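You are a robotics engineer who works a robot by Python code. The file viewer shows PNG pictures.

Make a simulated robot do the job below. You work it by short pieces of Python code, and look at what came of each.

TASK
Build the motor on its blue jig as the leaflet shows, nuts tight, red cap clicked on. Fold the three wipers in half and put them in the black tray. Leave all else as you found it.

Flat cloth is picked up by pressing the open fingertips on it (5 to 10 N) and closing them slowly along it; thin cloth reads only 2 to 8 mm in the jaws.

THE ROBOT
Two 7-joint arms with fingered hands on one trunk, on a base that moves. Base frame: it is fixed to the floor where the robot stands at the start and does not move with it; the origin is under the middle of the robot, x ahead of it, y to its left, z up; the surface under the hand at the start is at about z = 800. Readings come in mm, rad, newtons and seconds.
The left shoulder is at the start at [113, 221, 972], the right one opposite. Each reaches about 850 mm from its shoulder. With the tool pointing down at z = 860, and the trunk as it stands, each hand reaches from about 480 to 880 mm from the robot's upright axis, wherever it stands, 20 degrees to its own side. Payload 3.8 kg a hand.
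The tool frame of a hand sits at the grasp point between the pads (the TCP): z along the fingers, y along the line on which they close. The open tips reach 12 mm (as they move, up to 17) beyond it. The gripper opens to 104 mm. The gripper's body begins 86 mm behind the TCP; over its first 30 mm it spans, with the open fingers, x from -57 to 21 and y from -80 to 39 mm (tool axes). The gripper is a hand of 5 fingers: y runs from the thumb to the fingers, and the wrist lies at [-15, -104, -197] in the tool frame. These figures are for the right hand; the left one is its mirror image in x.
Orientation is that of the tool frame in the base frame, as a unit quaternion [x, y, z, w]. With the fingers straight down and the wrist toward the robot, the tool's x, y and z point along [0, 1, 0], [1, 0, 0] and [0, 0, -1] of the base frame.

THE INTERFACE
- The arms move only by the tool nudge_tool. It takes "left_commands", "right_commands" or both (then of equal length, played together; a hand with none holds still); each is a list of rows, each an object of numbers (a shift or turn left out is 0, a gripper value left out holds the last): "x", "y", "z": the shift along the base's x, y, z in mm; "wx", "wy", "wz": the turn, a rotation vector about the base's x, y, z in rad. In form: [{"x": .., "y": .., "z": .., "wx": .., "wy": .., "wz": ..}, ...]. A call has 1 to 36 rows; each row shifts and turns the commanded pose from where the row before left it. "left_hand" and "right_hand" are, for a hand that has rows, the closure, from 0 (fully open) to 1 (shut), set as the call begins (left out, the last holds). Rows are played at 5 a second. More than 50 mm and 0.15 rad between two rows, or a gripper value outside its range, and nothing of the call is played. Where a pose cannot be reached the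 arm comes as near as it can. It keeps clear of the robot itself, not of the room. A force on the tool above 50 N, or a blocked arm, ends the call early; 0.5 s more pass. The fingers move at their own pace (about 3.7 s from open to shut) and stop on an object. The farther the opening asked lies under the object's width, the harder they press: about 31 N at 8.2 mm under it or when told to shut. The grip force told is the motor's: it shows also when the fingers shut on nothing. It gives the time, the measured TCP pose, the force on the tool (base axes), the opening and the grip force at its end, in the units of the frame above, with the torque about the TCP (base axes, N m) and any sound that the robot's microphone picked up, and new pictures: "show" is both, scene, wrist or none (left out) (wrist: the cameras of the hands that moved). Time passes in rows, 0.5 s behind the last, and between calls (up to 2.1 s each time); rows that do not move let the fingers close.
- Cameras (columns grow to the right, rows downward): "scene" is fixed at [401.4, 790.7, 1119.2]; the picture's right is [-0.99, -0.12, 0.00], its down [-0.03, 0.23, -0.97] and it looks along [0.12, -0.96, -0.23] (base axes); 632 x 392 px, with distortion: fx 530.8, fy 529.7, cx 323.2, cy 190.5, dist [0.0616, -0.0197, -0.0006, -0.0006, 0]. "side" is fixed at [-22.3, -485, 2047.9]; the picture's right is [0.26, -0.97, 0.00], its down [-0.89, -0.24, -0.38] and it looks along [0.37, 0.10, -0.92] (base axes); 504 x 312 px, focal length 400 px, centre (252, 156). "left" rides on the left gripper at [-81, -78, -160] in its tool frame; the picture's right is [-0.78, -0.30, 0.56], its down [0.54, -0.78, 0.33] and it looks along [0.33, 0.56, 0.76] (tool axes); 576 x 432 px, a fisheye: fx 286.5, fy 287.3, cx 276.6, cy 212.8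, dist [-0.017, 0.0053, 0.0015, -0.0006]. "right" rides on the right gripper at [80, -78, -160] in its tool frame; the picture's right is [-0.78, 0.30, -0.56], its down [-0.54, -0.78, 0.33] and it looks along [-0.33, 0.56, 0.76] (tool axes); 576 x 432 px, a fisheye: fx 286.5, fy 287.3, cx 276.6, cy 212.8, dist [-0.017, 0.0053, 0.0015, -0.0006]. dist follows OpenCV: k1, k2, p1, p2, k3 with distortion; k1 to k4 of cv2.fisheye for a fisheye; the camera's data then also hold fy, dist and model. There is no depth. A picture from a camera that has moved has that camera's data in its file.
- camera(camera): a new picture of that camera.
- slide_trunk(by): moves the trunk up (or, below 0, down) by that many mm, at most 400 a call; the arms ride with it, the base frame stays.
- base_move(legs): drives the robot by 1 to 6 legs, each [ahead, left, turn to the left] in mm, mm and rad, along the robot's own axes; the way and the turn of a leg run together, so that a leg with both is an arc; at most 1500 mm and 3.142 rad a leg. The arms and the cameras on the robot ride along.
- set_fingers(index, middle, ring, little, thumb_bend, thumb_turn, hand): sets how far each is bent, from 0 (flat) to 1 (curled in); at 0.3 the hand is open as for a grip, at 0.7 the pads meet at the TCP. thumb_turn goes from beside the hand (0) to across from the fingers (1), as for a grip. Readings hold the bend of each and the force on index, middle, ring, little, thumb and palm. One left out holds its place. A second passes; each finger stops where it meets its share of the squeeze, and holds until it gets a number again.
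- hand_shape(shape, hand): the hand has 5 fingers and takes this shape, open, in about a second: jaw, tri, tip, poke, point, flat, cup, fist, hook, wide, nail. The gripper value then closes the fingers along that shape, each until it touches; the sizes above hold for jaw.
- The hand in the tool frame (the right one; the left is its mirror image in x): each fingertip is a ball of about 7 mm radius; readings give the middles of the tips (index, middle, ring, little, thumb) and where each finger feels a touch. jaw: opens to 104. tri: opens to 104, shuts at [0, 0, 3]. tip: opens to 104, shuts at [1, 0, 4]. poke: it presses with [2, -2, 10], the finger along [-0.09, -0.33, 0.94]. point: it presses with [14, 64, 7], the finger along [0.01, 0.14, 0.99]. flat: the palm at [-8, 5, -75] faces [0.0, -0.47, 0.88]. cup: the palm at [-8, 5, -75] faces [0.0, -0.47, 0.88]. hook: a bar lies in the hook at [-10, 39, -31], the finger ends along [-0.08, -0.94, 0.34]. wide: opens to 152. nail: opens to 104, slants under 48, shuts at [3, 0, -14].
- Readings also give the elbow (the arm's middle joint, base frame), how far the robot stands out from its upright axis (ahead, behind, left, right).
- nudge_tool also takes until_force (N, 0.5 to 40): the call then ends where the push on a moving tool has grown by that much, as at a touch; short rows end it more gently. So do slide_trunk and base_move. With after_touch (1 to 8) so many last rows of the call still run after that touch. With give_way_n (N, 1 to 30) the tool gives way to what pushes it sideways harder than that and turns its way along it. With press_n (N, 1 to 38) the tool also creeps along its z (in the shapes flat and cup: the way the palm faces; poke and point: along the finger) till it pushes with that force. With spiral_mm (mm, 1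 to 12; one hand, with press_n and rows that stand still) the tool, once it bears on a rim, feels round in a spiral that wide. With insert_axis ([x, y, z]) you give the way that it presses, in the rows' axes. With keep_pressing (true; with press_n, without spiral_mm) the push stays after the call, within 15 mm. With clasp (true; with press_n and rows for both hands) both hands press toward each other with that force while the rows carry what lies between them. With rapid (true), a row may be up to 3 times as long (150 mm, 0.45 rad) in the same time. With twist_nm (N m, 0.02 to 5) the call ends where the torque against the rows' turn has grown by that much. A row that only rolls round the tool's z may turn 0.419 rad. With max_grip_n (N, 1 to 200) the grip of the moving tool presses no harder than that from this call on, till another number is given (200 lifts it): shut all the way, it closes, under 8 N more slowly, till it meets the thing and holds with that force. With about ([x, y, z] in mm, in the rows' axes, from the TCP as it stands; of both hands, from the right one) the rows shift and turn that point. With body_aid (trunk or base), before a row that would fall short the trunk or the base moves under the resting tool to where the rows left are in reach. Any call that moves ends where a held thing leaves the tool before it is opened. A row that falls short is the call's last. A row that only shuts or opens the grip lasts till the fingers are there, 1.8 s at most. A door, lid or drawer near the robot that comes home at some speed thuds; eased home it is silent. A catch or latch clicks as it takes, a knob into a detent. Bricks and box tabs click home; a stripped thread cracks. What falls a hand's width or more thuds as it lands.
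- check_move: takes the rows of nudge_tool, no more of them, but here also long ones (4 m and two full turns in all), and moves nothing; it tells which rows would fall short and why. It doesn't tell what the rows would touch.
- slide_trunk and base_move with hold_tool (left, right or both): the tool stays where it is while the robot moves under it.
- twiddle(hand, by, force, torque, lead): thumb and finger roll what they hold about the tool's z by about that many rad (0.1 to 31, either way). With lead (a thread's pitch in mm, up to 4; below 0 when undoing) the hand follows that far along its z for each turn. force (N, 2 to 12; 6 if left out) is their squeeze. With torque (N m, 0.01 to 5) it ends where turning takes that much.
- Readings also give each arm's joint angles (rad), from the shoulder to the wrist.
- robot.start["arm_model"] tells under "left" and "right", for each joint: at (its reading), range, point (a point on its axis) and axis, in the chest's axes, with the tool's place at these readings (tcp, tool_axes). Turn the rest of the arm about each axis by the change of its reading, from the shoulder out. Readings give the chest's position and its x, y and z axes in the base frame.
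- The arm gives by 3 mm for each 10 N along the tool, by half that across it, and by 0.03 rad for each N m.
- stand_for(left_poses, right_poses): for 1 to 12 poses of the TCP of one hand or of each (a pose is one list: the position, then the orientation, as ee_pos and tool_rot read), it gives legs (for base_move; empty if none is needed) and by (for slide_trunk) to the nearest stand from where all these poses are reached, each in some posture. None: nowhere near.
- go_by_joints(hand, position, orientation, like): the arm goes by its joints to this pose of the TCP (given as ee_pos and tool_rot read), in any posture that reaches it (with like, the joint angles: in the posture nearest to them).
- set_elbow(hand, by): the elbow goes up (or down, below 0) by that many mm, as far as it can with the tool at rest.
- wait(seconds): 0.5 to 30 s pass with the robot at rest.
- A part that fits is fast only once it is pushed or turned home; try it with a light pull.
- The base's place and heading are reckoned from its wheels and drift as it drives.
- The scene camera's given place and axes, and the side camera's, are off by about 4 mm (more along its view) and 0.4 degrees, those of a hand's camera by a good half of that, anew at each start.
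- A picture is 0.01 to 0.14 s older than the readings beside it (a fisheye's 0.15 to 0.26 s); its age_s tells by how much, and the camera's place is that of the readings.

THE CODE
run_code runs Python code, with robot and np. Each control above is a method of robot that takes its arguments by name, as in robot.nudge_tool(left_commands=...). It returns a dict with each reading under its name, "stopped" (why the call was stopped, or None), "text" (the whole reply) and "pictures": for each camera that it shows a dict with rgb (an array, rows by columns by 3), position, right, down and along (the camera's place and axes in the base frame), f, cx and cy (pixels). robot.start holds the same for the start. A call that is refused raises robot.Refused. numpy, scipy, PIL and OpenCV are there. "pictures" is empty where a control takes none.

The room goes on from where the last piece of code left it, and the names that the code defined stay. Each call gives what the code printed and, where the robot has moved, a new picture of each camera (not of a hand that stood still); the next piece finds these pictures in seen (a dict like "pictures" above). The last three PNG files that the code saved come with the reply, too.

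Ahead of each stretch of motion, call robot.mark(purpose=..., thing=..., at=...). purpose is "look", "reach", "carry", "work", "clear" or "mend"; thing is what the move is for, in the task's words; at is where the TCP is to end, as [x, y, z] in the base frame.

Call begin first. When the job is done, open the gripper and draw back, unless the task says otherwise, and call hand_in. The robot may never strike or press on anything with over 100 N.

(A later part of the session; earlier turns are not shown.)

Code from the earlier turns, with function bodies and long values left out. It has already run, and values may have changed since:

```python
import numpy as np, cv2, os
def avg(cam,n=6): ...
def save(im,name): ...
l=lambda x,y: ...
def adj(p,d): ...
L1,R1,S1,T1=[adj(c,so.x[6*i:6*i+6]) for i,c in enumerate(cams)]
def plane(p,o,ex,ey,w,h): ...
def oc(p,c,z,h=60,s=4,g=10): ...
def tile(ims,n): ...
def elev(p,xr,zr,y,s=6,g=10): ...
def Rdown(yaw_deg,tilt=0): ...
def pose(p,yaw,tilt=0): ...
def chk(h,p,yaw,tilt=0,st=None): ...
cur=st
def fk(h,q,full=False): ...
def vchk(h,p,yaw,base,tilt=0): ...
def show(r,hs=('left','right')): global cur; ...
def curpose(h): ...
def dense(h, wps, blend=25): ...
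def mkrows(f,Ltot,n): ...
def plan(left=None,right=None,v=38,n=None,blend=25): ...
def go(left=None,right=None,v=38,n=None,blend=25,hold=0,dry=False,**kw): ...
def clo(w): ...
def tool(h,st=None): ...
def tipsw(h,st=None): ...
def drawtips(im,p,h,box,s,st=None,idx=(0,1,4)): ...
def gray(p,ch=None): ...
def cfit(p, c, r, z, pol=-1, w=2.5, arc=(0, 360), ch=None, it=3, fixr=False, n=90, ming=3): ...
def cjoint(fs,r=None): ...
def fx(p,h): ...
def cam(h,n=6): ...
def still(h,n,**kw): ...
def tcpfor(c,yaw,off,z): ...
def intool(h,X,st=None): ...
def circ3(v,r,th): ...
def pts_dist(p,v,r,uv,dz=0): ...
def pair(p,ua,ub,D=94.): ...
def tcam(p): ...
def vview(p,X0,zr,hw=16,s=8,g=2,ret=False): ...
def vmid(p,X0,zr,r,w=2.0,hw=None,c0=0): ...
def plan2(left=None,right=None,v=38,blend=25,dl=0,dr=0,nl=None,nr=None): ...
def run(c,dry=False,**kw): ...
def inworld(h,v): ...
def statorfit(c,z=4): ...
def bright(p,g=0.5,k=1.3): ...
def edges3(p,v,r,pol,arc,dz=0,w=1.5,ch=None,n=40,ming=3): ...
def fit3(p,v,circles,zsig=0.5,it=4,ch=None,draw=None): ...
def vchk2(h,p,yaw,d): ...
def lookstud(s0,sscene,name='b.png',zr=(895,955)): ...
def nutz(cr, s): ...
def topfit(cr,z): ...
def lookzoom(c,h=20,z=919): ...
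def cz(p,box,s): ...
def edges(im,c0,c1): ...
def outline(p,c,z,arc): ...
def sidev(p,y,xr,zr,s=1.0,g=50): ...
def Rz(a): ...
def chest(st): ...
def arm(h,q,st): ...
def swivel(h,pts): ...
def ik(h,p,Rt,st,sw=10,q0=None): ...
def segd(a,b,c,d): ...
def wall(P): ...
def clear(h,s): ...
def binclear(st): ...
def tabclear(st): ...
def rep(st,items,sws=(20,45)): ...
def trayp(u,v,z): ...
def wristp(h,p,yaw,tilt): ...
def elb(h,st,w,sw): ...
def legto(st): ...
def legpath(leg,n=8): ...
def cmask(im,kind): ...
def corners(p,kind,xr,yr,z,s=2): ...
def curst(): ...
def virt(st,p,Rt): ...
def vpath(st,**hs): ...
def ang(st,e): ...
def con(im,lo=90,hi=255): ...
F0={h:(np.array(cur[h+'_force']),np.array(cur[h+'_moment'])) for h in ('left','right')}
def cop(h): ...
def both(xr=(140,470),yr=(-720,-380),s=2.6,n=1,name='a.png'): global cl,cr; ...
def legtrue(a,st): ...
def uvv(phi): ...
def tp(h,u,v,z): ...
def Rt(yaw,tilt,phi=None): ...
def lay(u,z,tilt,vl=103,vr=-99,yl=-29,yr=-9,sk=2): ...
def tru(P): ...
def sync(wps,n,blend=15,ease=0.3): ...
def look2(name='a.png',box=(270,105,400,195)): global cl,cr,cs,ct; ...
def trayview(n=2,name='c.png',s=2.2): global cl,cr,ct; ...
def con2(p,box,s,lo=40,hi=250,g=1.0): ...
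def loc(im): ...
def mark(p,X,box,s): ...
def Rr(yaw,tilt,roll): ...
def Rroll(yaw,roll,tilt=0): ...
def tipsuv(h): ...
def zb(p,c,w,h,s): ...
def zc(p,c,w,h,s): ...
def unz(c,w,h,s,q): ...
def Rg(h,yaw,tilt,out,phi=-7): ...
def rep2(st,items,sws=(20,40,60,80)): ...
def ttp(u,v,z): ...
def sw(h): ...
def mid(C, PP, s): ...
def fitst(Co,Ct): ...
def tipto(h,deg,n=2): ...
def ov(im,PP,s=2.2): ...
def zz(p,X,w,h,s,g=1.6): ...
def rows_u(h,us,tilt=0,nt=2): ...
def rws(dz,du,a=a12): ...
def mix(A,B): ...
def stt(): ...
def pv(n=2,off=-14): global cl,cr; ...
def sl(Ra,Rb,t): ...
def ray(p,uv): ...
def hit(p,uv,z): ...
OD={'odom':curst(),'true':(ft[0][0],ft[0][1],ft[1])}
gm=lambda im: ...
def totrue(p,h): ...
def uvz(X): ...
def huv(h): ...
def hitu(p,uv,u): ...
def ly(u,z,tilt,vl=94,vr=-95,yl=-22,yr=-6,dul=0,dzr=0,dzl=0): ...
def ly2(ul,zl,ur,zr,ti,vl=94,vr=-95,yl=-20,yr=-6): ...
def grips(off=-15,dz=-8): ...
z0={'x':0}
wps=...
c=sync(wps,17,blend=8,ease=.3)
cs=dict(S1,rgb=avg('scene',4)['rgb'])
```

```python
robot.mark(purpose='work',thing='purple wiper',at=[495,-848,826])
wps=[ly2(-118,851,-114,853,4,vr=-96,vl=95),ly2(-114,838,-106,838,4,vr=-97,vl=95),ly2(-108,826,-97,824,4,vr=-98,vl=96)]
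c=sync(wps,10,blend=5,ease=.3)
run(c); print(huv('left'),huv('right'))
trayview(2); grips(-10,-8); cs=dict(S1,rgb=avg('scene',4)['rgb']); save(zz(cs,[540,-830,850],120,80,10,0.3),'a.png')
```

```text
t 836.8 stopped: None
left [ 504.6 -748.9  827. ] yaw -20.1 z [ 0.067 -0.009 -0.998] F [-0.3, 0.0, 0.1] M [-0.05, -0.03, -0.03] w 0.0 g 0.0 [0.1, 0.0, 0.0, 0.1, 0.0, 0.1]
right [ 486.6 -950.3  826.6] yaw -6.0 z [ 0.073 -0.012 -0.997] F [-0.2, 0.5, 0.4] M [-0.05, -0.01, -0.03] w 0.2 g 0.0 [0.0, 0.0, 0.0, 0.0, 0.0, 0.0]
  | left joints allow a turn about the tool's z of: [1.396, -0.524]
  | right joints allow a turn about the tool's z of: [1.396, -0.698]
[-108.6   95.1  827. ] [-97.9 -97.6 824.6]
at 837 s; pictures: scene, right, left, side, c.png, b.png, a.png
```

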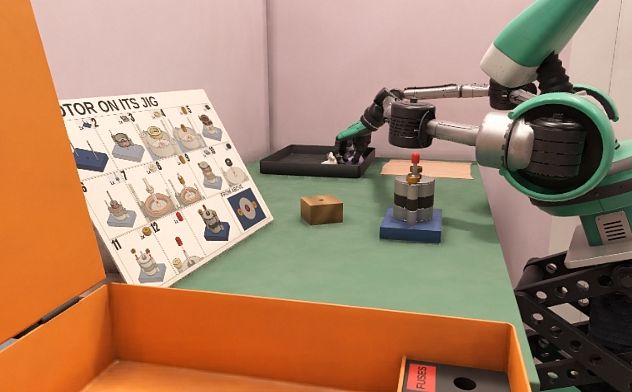

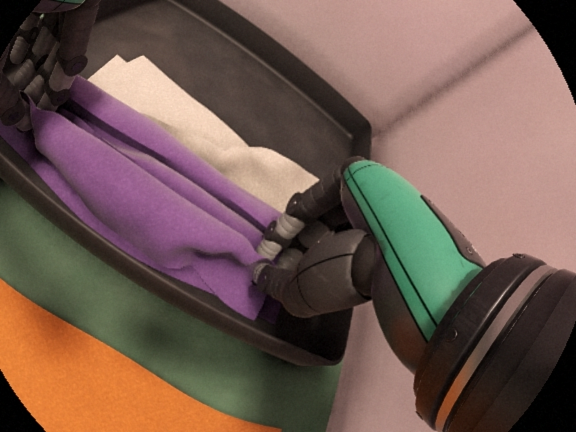

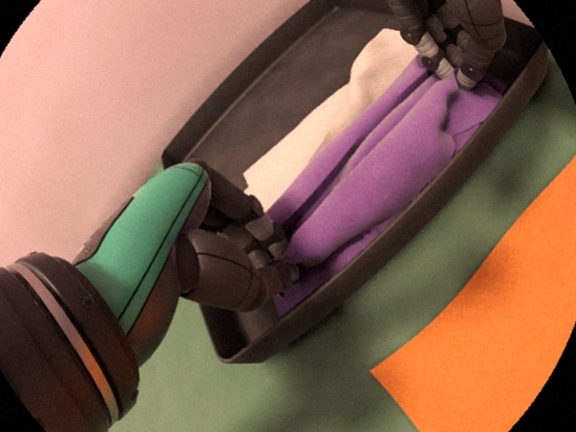

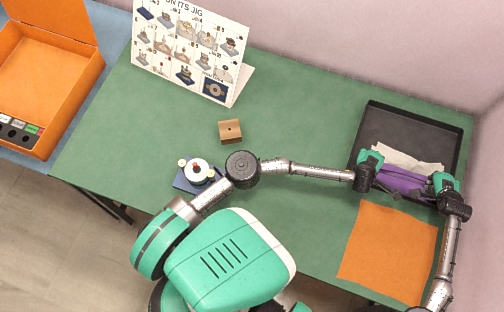

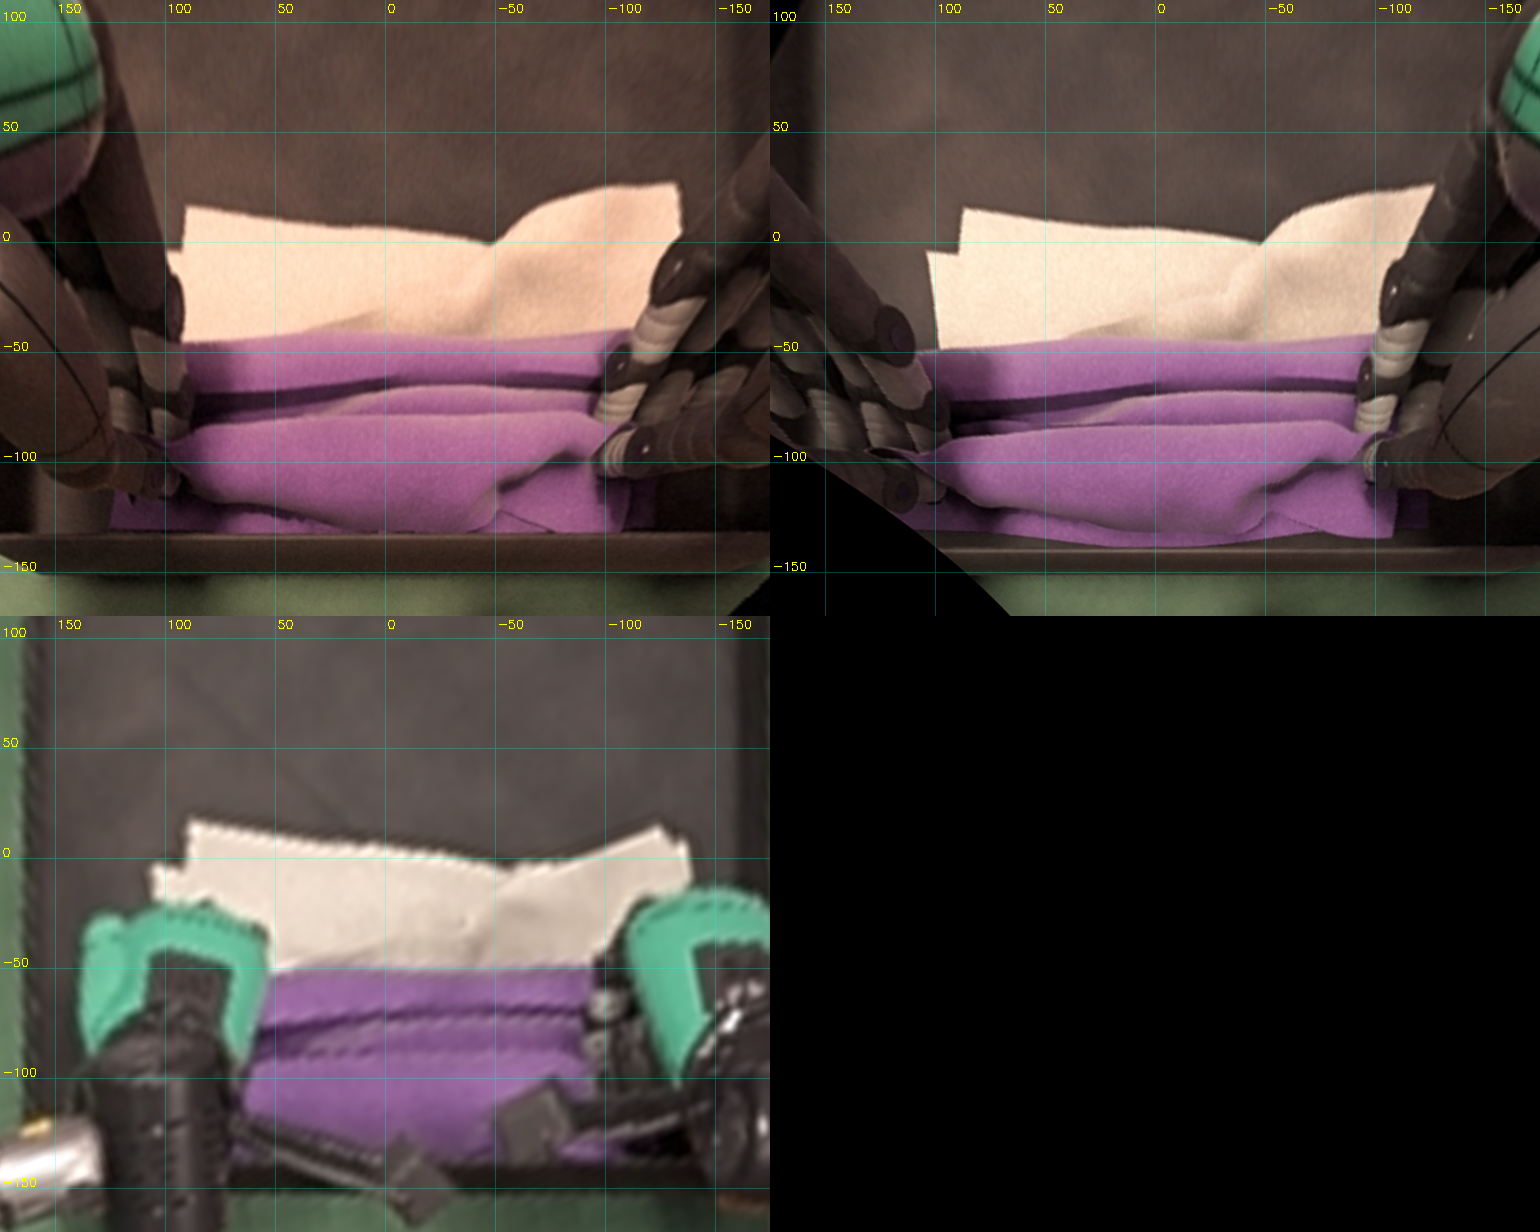

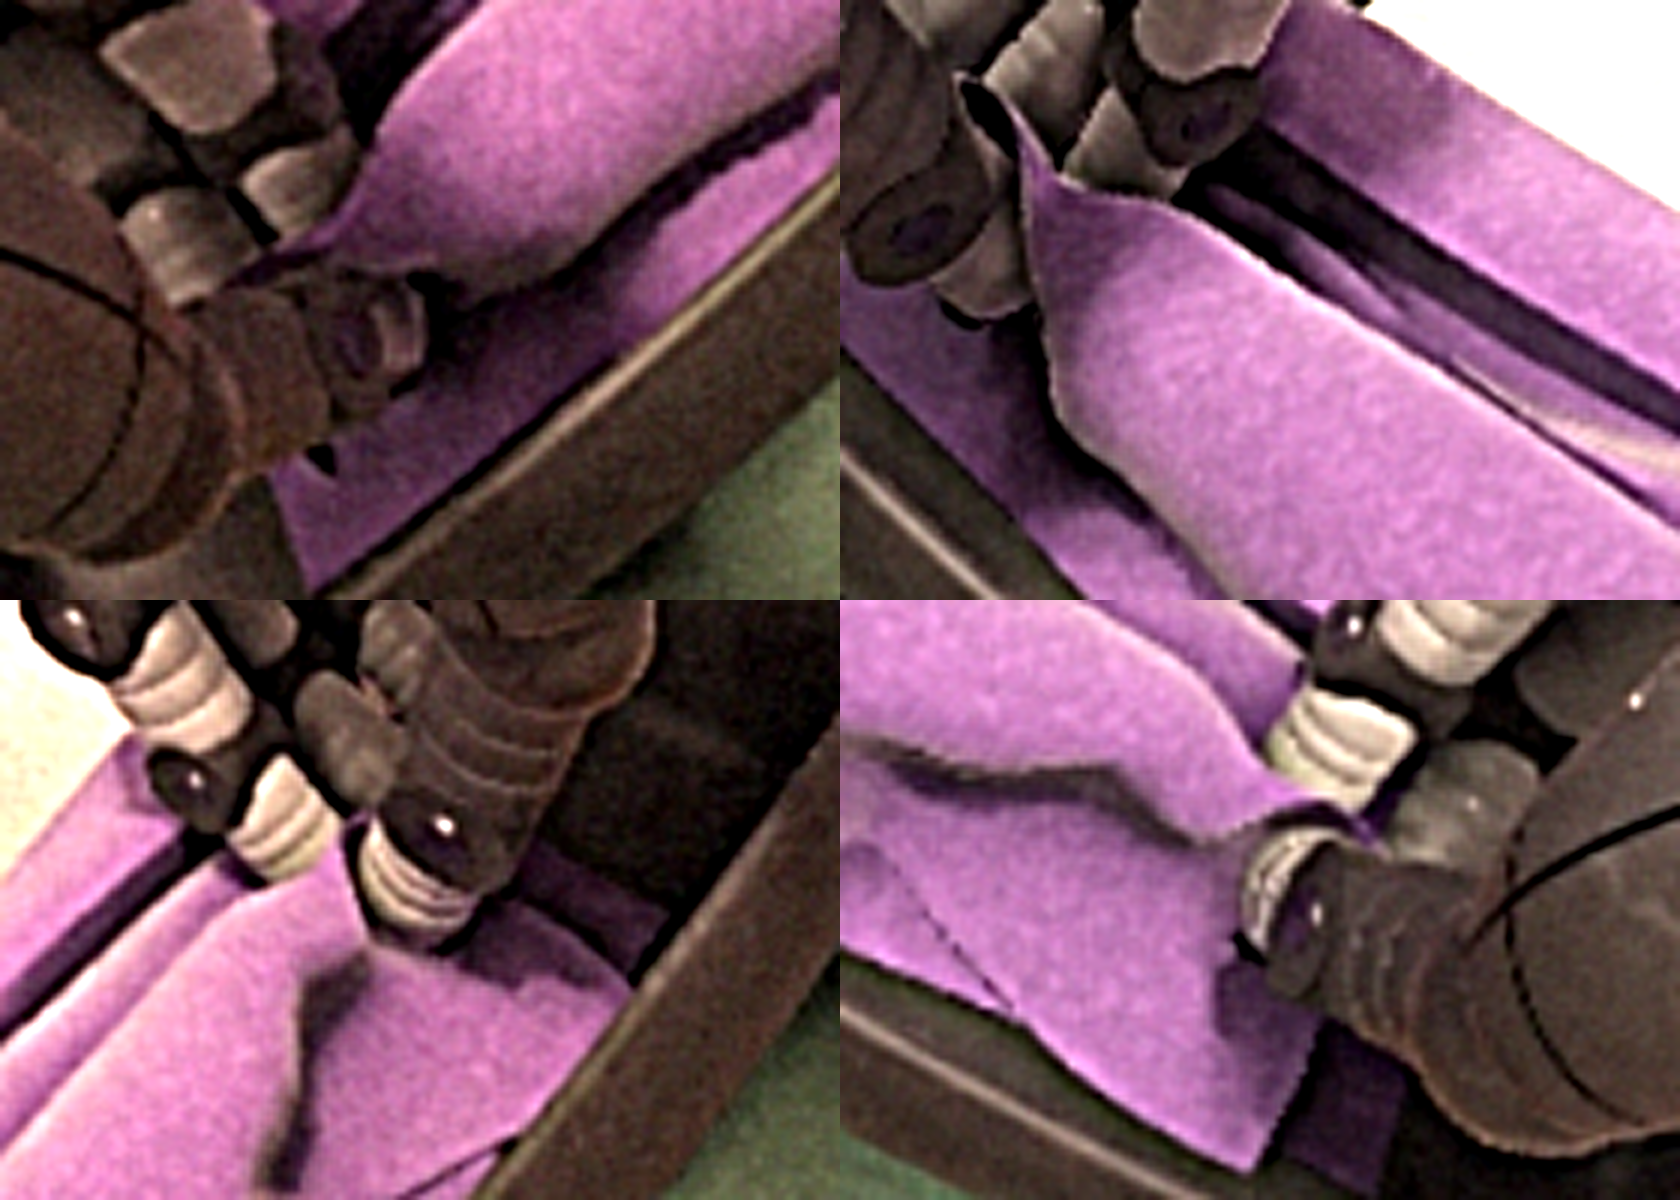

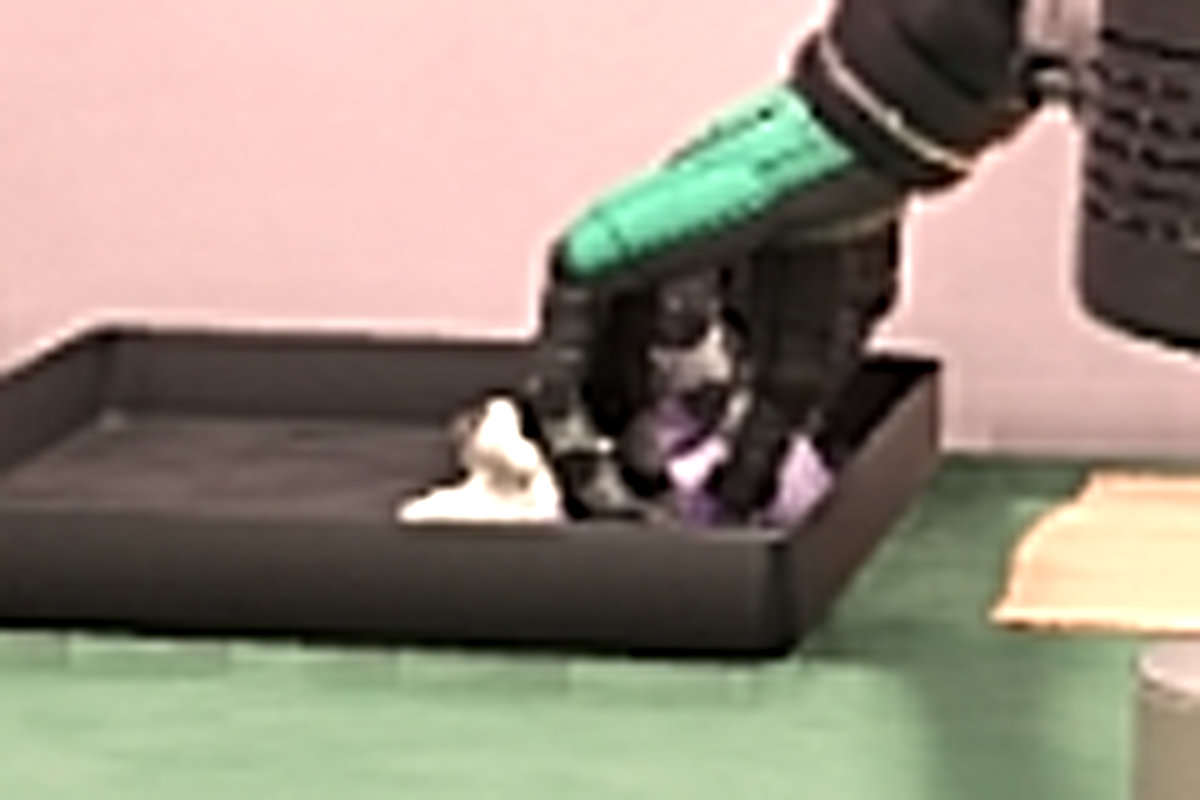

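```python
F0['left']=(np.array([-.1,.2,-.2]),np.array([-.04,-.02,-.02])); F0['right']=(np.array([-.1,.3,0.]),np.array([-.04,0.,-.03]))
robot.mark(purpose='work',thing='purple wiper',at=[505,-749,821])
c=sync([((tp('left',-107,95,822),Rt(-20,7)),(tp('right',-98,-97,819),Rt(-6,11)))],3)
for k in c: c[k]=c[k]+[z0]*3
run(c,press_n=5); print(cop('left'),cop('right'),huv('left'),huv('right'))
show(robot.set_fingers(hand='left',index=.55,middle=.55,ring=.55,little=.55,thumb_bend=.70),['left']); print(cop('left'))
show(robot.set_fingers(hand='right',index=.55,middle=.55,ring=.55,little=.55,thumb_bend=.70),['right']); print(cop('right'))
show(robot.nudge_tool(left_commands=[z0]*2,right_commands=[z0]*2,press_n=5)); stt()
trayview(2); grips(0,-8)
```

```text
t 838.4 stopped: None
left [ 505.6 -748.5  823.1] yaw -20.1 z [ 0.132 -0.022 -0.991] F [-0.9, 0.1, 4.3] M [-0.01, 0.0, 0.0] w 0.0 g 0.0 [0.1, 0.0, 0.0, 0.0, 0.1, 0.1]
right [ 486.7 -949.2  821.4] yaw -6.0 z [ 0.192 -0.017 -0.981] F [-1.1, -0.2, 5.5] M [-0.03, 0.04, -0.03] w 0.2 g 0.0 [0.0, 0.0, 0.0, 0.0, 0.0, 0.0]
  | left_mean force: [-1.03, 0.43, 5.86]
  | right_mean force: [-0.7, -0.28, 5.31]
  | left joints allow a turn about the tool's z of: [1.571, -0.524]
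  | right joints allow a turn about the tool's z of: [1.571, -0.873]
(array([ 4.8, -6.4]), array([-0.8, -0.1,  4.5])) (array([ 1. , -7.3]), array([-1. , -0.5,  5.5])) [-107.7   95.6  823.1] [-97.9 -96.5 819.4]
t 840.4 stopped: None
left [ 506.8 -748.7  820.7] yaw -20.1 z [ 0.128 -0.02  -0.992] F [-0.7, 0.2, 2.9] M [-0.02, 0.01, -0.01] w 18.0 g 0.0 [0.0, 0.0, 0.0, 0.0, 0.1, 0.1]
  | left_mean force: [-0.56, 0.07, 2.28]
  | right_mean force: [-1.05, 0.07, 5.17]
(array([  2.8, -11.2]), array([-0.6,  0. ,  3.1]))
t 841.9 stopped: None
right [ 486.8 -949.1  821.2] yaw -6.0 z [ 0.189 -0.017 -0.982] F [-1.1, 0.4, 4.5] M [-0.04, 0.04, -0.05] w 10.8 g 0.1 [0.0, 0.1, 0.0, 0.0, 0.1, 0.0]
  | left_mean force: [-0.75, 0.45, 3.3]
  | right_mean force: [-1.02, 0.3, 4.77]
(array([-0.9, -8.7]), array([-1. ,  0.1,  4.5]))
t 843.1 stopped: None
left [ 506.4 -748.6  820.4] yaw -20.1 z [ 0.128 -0.02  -0.992] F [-0.5, 0.2, 2.7] M [-0.01, -0.02, 0.0] w 18.2 g 0.1 [0.1, 0.0, 0.0, 0.1, 0.0, 0.0]
right [ 487.  -948.8  821.1] yaw -6.0 z [ 0.189 -0.017 -0.982] F [-1.2, 0.3, 4.1] M [-0.02, 0.01, -0.03] w 17.9 g 0.0 [0.0, 0.0, 0.1, 0.0, 0.0, 0.0]
  | left_mean force: [-0.32, 0.32, 3.21]
  | right_mean force: [-1.05, 0.38, 4.24]
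  | left joints allow a turn about the tool's z of: [1.571, -0.524]
  | right joints allow a turn about the tool's z of: [1.571, -0.873]
left [0.55, 0.55, 0.55, 0.55, 0.71, 1.0] [[-6.3, 26.3, 3.8], [10.2, 25.5, 4.4], [-1.9, -6.6, 3.1]] (array([ 9.7, -3.5]), array([-0.4,  0. ,  2.9])) [[529.2, -763.6, 819.8], [534.2, -747.8, 819.5], [500.0, -748.2, 816.4]]
right [0.55, 0.55, 0.55, 0.55, 0.71, 1.0] [[5.6, 26.3, 4.1], [-10.9, 25.9, 4.2], [1.7, -7.1, 2.6]] (array([ 4.6, -2.9]), array([-1.1,  0. ,  4.1])) [[514.0, -946.0, 822.1], [511.9, -962.4, 821.9], [480.7, -946.4, 817.2]]
at 843 s; pictures: scene, right, left, side, c.png, b.png
```

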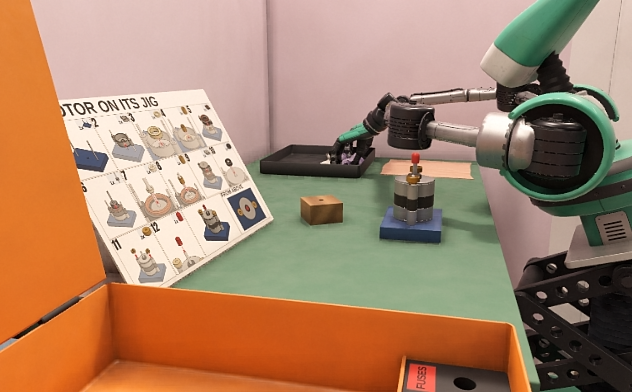

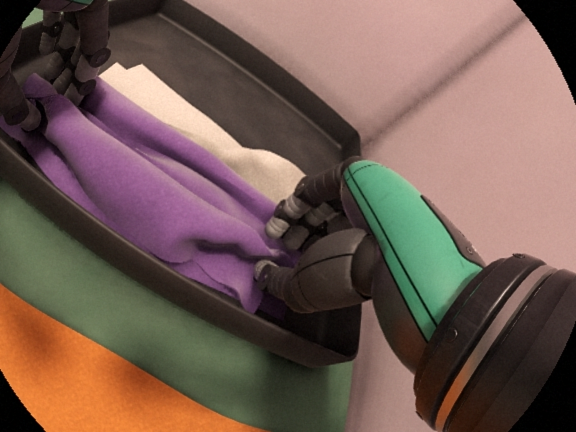

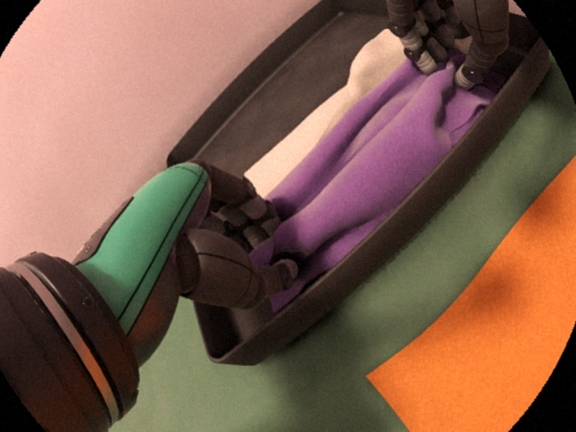

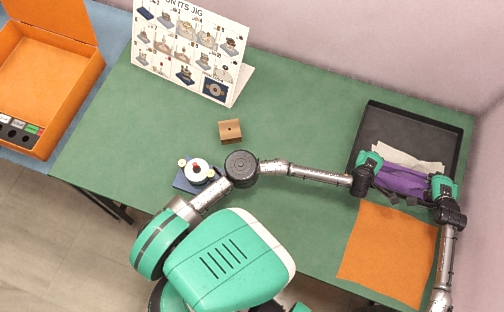

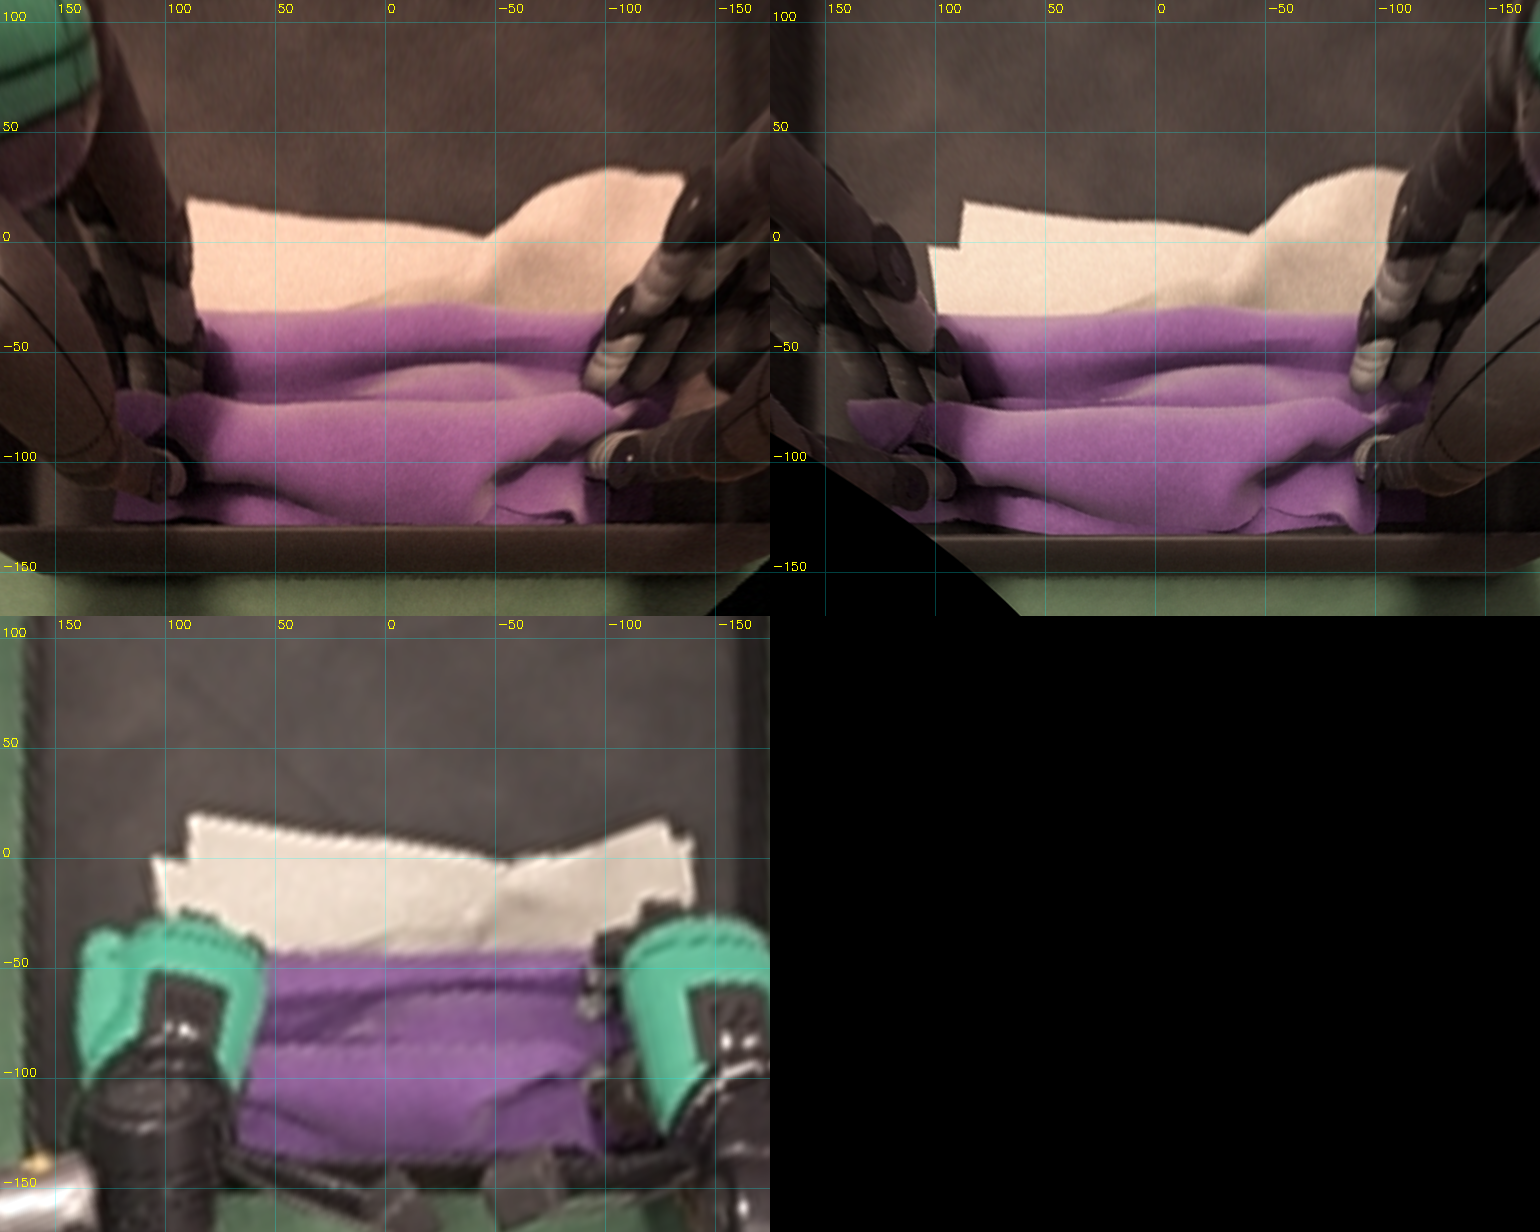

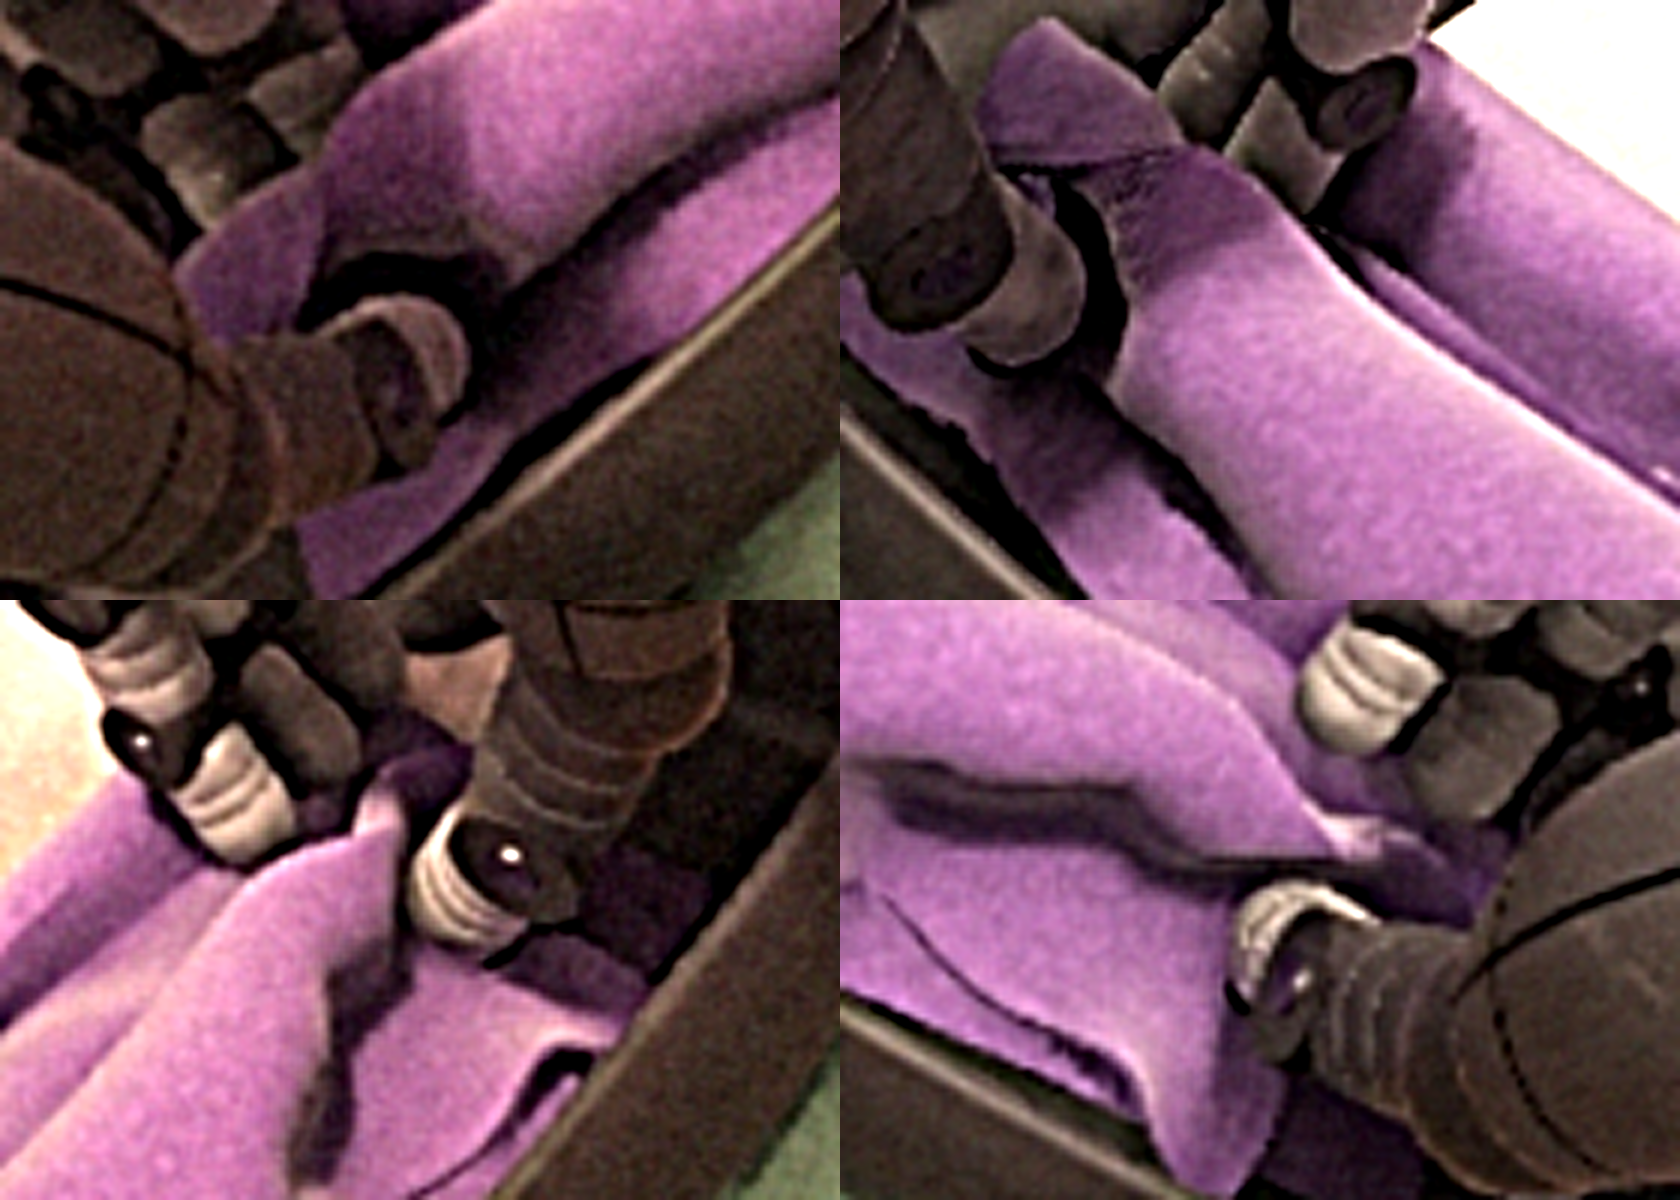

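```python
rl=tipto('left',4.5,2)+[z0]*2; rr=tipto('right',3.5,2)+[z0]*2
show(robot.nudge_tool(left_commands=rl,right_commands=rr,press_n=6)); print(cop('left'),cop('right'))
show(robot.set_fingers(hand='left',index=.40,middle=.40,ring=.40,little=.40),['left']); print(cop('left'))
show(robot.set_fingers(hand='right',index=.40,middle=.40,ring=.40,little=.40),['right']); print(cop('right'))
show(robot.nudge_tool(left_commands=[z0]*2,right_commands=[z0]*2,press_n=6)); stt()
trayview(2); grips(10,-8)
```

```text
t 844.1 stopped: None
left [ 506.9 -748.6  820.2] yaw -20.2 z [ 0.058  0.004 -0.998] F [0.6, -0.5, 5.8] M [-0.14, -0.15, -0.04] w 18.7 g 0.1 [0.0, 0.0, 0.0, 0.1, 0.1, 0.0]
right [ 486.9 -949.   820.4] yaw -6.1 z [ 0.133 -0.014 -0.991] F [-0.9, 0.4, 5.3] M [-0.02, 0.03, -0.04] w 17.2 g 0.1 [0.1, 0.0, 0.0, 0.0, 0.0, 0.0]
  | left_mean force: [0.64, -0.75, 5.93]
  | right_mean force: [-0.67, 0.35, 4.96]
  | left joints allow a turn about the tool's z of: [1.396, -0.349]
  | right joints allow a turn about the tool's z of: [1.396, -0.698]
(array([-8.2, 26.1]), array([ 0.7, -0.7,  6. ])) (array([ 3.2, -6. ]), array([-0.8,  0.1,  5.3]))
t 845.4 stopped: None
left [ 506.5 -748.6  819.2] yaw -20.2 z [ 0.059  0.007 -0.998] F [-0.9, 0.6, 3.9] M [-0.1, -0.13, -0.02] w 32.2 g 0.0 [0.0, 0.1, 0.0, 0.0, 0.1, 0.0]
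  | left_mean force: [-0.63, 0.13, 4.84]
  | right_mean force: [-0.82, 0.32, 5.29]
(array([-4.5, 30.2]), array([-0.8,  0.4,  4.1]))
t 847.1 stopped: None
right [ 486.9 -949.   820. ] yaw -6.0 z [ 0.133 -0.014 -0.991] F [-1.2, 0.5, 4.3] M [-0.05, -0.01, -0.05] w 35.9 g 0.2 [0.0, 0.0, 0.1, 0.0, 0.0, 0.1]
  | left_mean force: [-0.74, 0.28, 4.39]
  | right_mean force: [-0.93, 0.35, 5.09]
(array([-2.1,  2.5]), array([-1.1,  0.2,  4.3]))
t 848.0 stopped: None
left [ 507.  -749.   819.3] yaw -20.2 z [ 0.055  0.004 -0.998] F [-0.7, 0.7, 5.3] M [-0.05, -0.04, -0.01] w 35.3 g 0.0 [0.0, 0.0, 0.0, 0.1, 0.1, 0.1]
right [ 487.1 -949.   819.3] yaw -6.0 z [ 0.133 -0.014 -0.991] F [-0.8, 0.3, 5.1] M [-0.07, 0.01, -0.07] w 35.3 g 0.1 [0.0, 0.0, 0.0, 0.0, 0.0, 0.0]
  | left_mean force: [-0.74, 0.55, 4.97]
  | right_mean force: [-1.27, 0.49, 4.69]
  | left joints allow a turn about the tool's z of: [1.396, -0.349]
  | right joints allow a turn about the tool's z of: [1.396, -0.698]
left [0.4, 0.41, 0.4, 0.47, 0.74, 1.0] [[-6.4, 45.6, 4.3], [10.9, 45.5, 4.2], [-2.7, -5.7, 1.8]] (array([-0.5,  4. ]), array([-0.6,  0.5,  5.5])) [[547.8, -770.7, 817.2], [553.6, -754.5, 817.7], [500.8, -749.6, 817.2]]
right [0.4, 0.4, 0.4, 0.54, 0.71, 1.0] [[6.1, 45.1, 3.4], [-10.4, 46.2, 4.4], [2.1, -5.4, 1.0]] (array([-6.1, -1.3]), array([-0.7,  0. ,  5.1])) [[532.6, -947.7, 822.0], [532.1, -964.2, 821.1], [482.1, -946.4, 817.6]]
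at 848 s; pictures: scene, right, left, side, c.png, b.png
```

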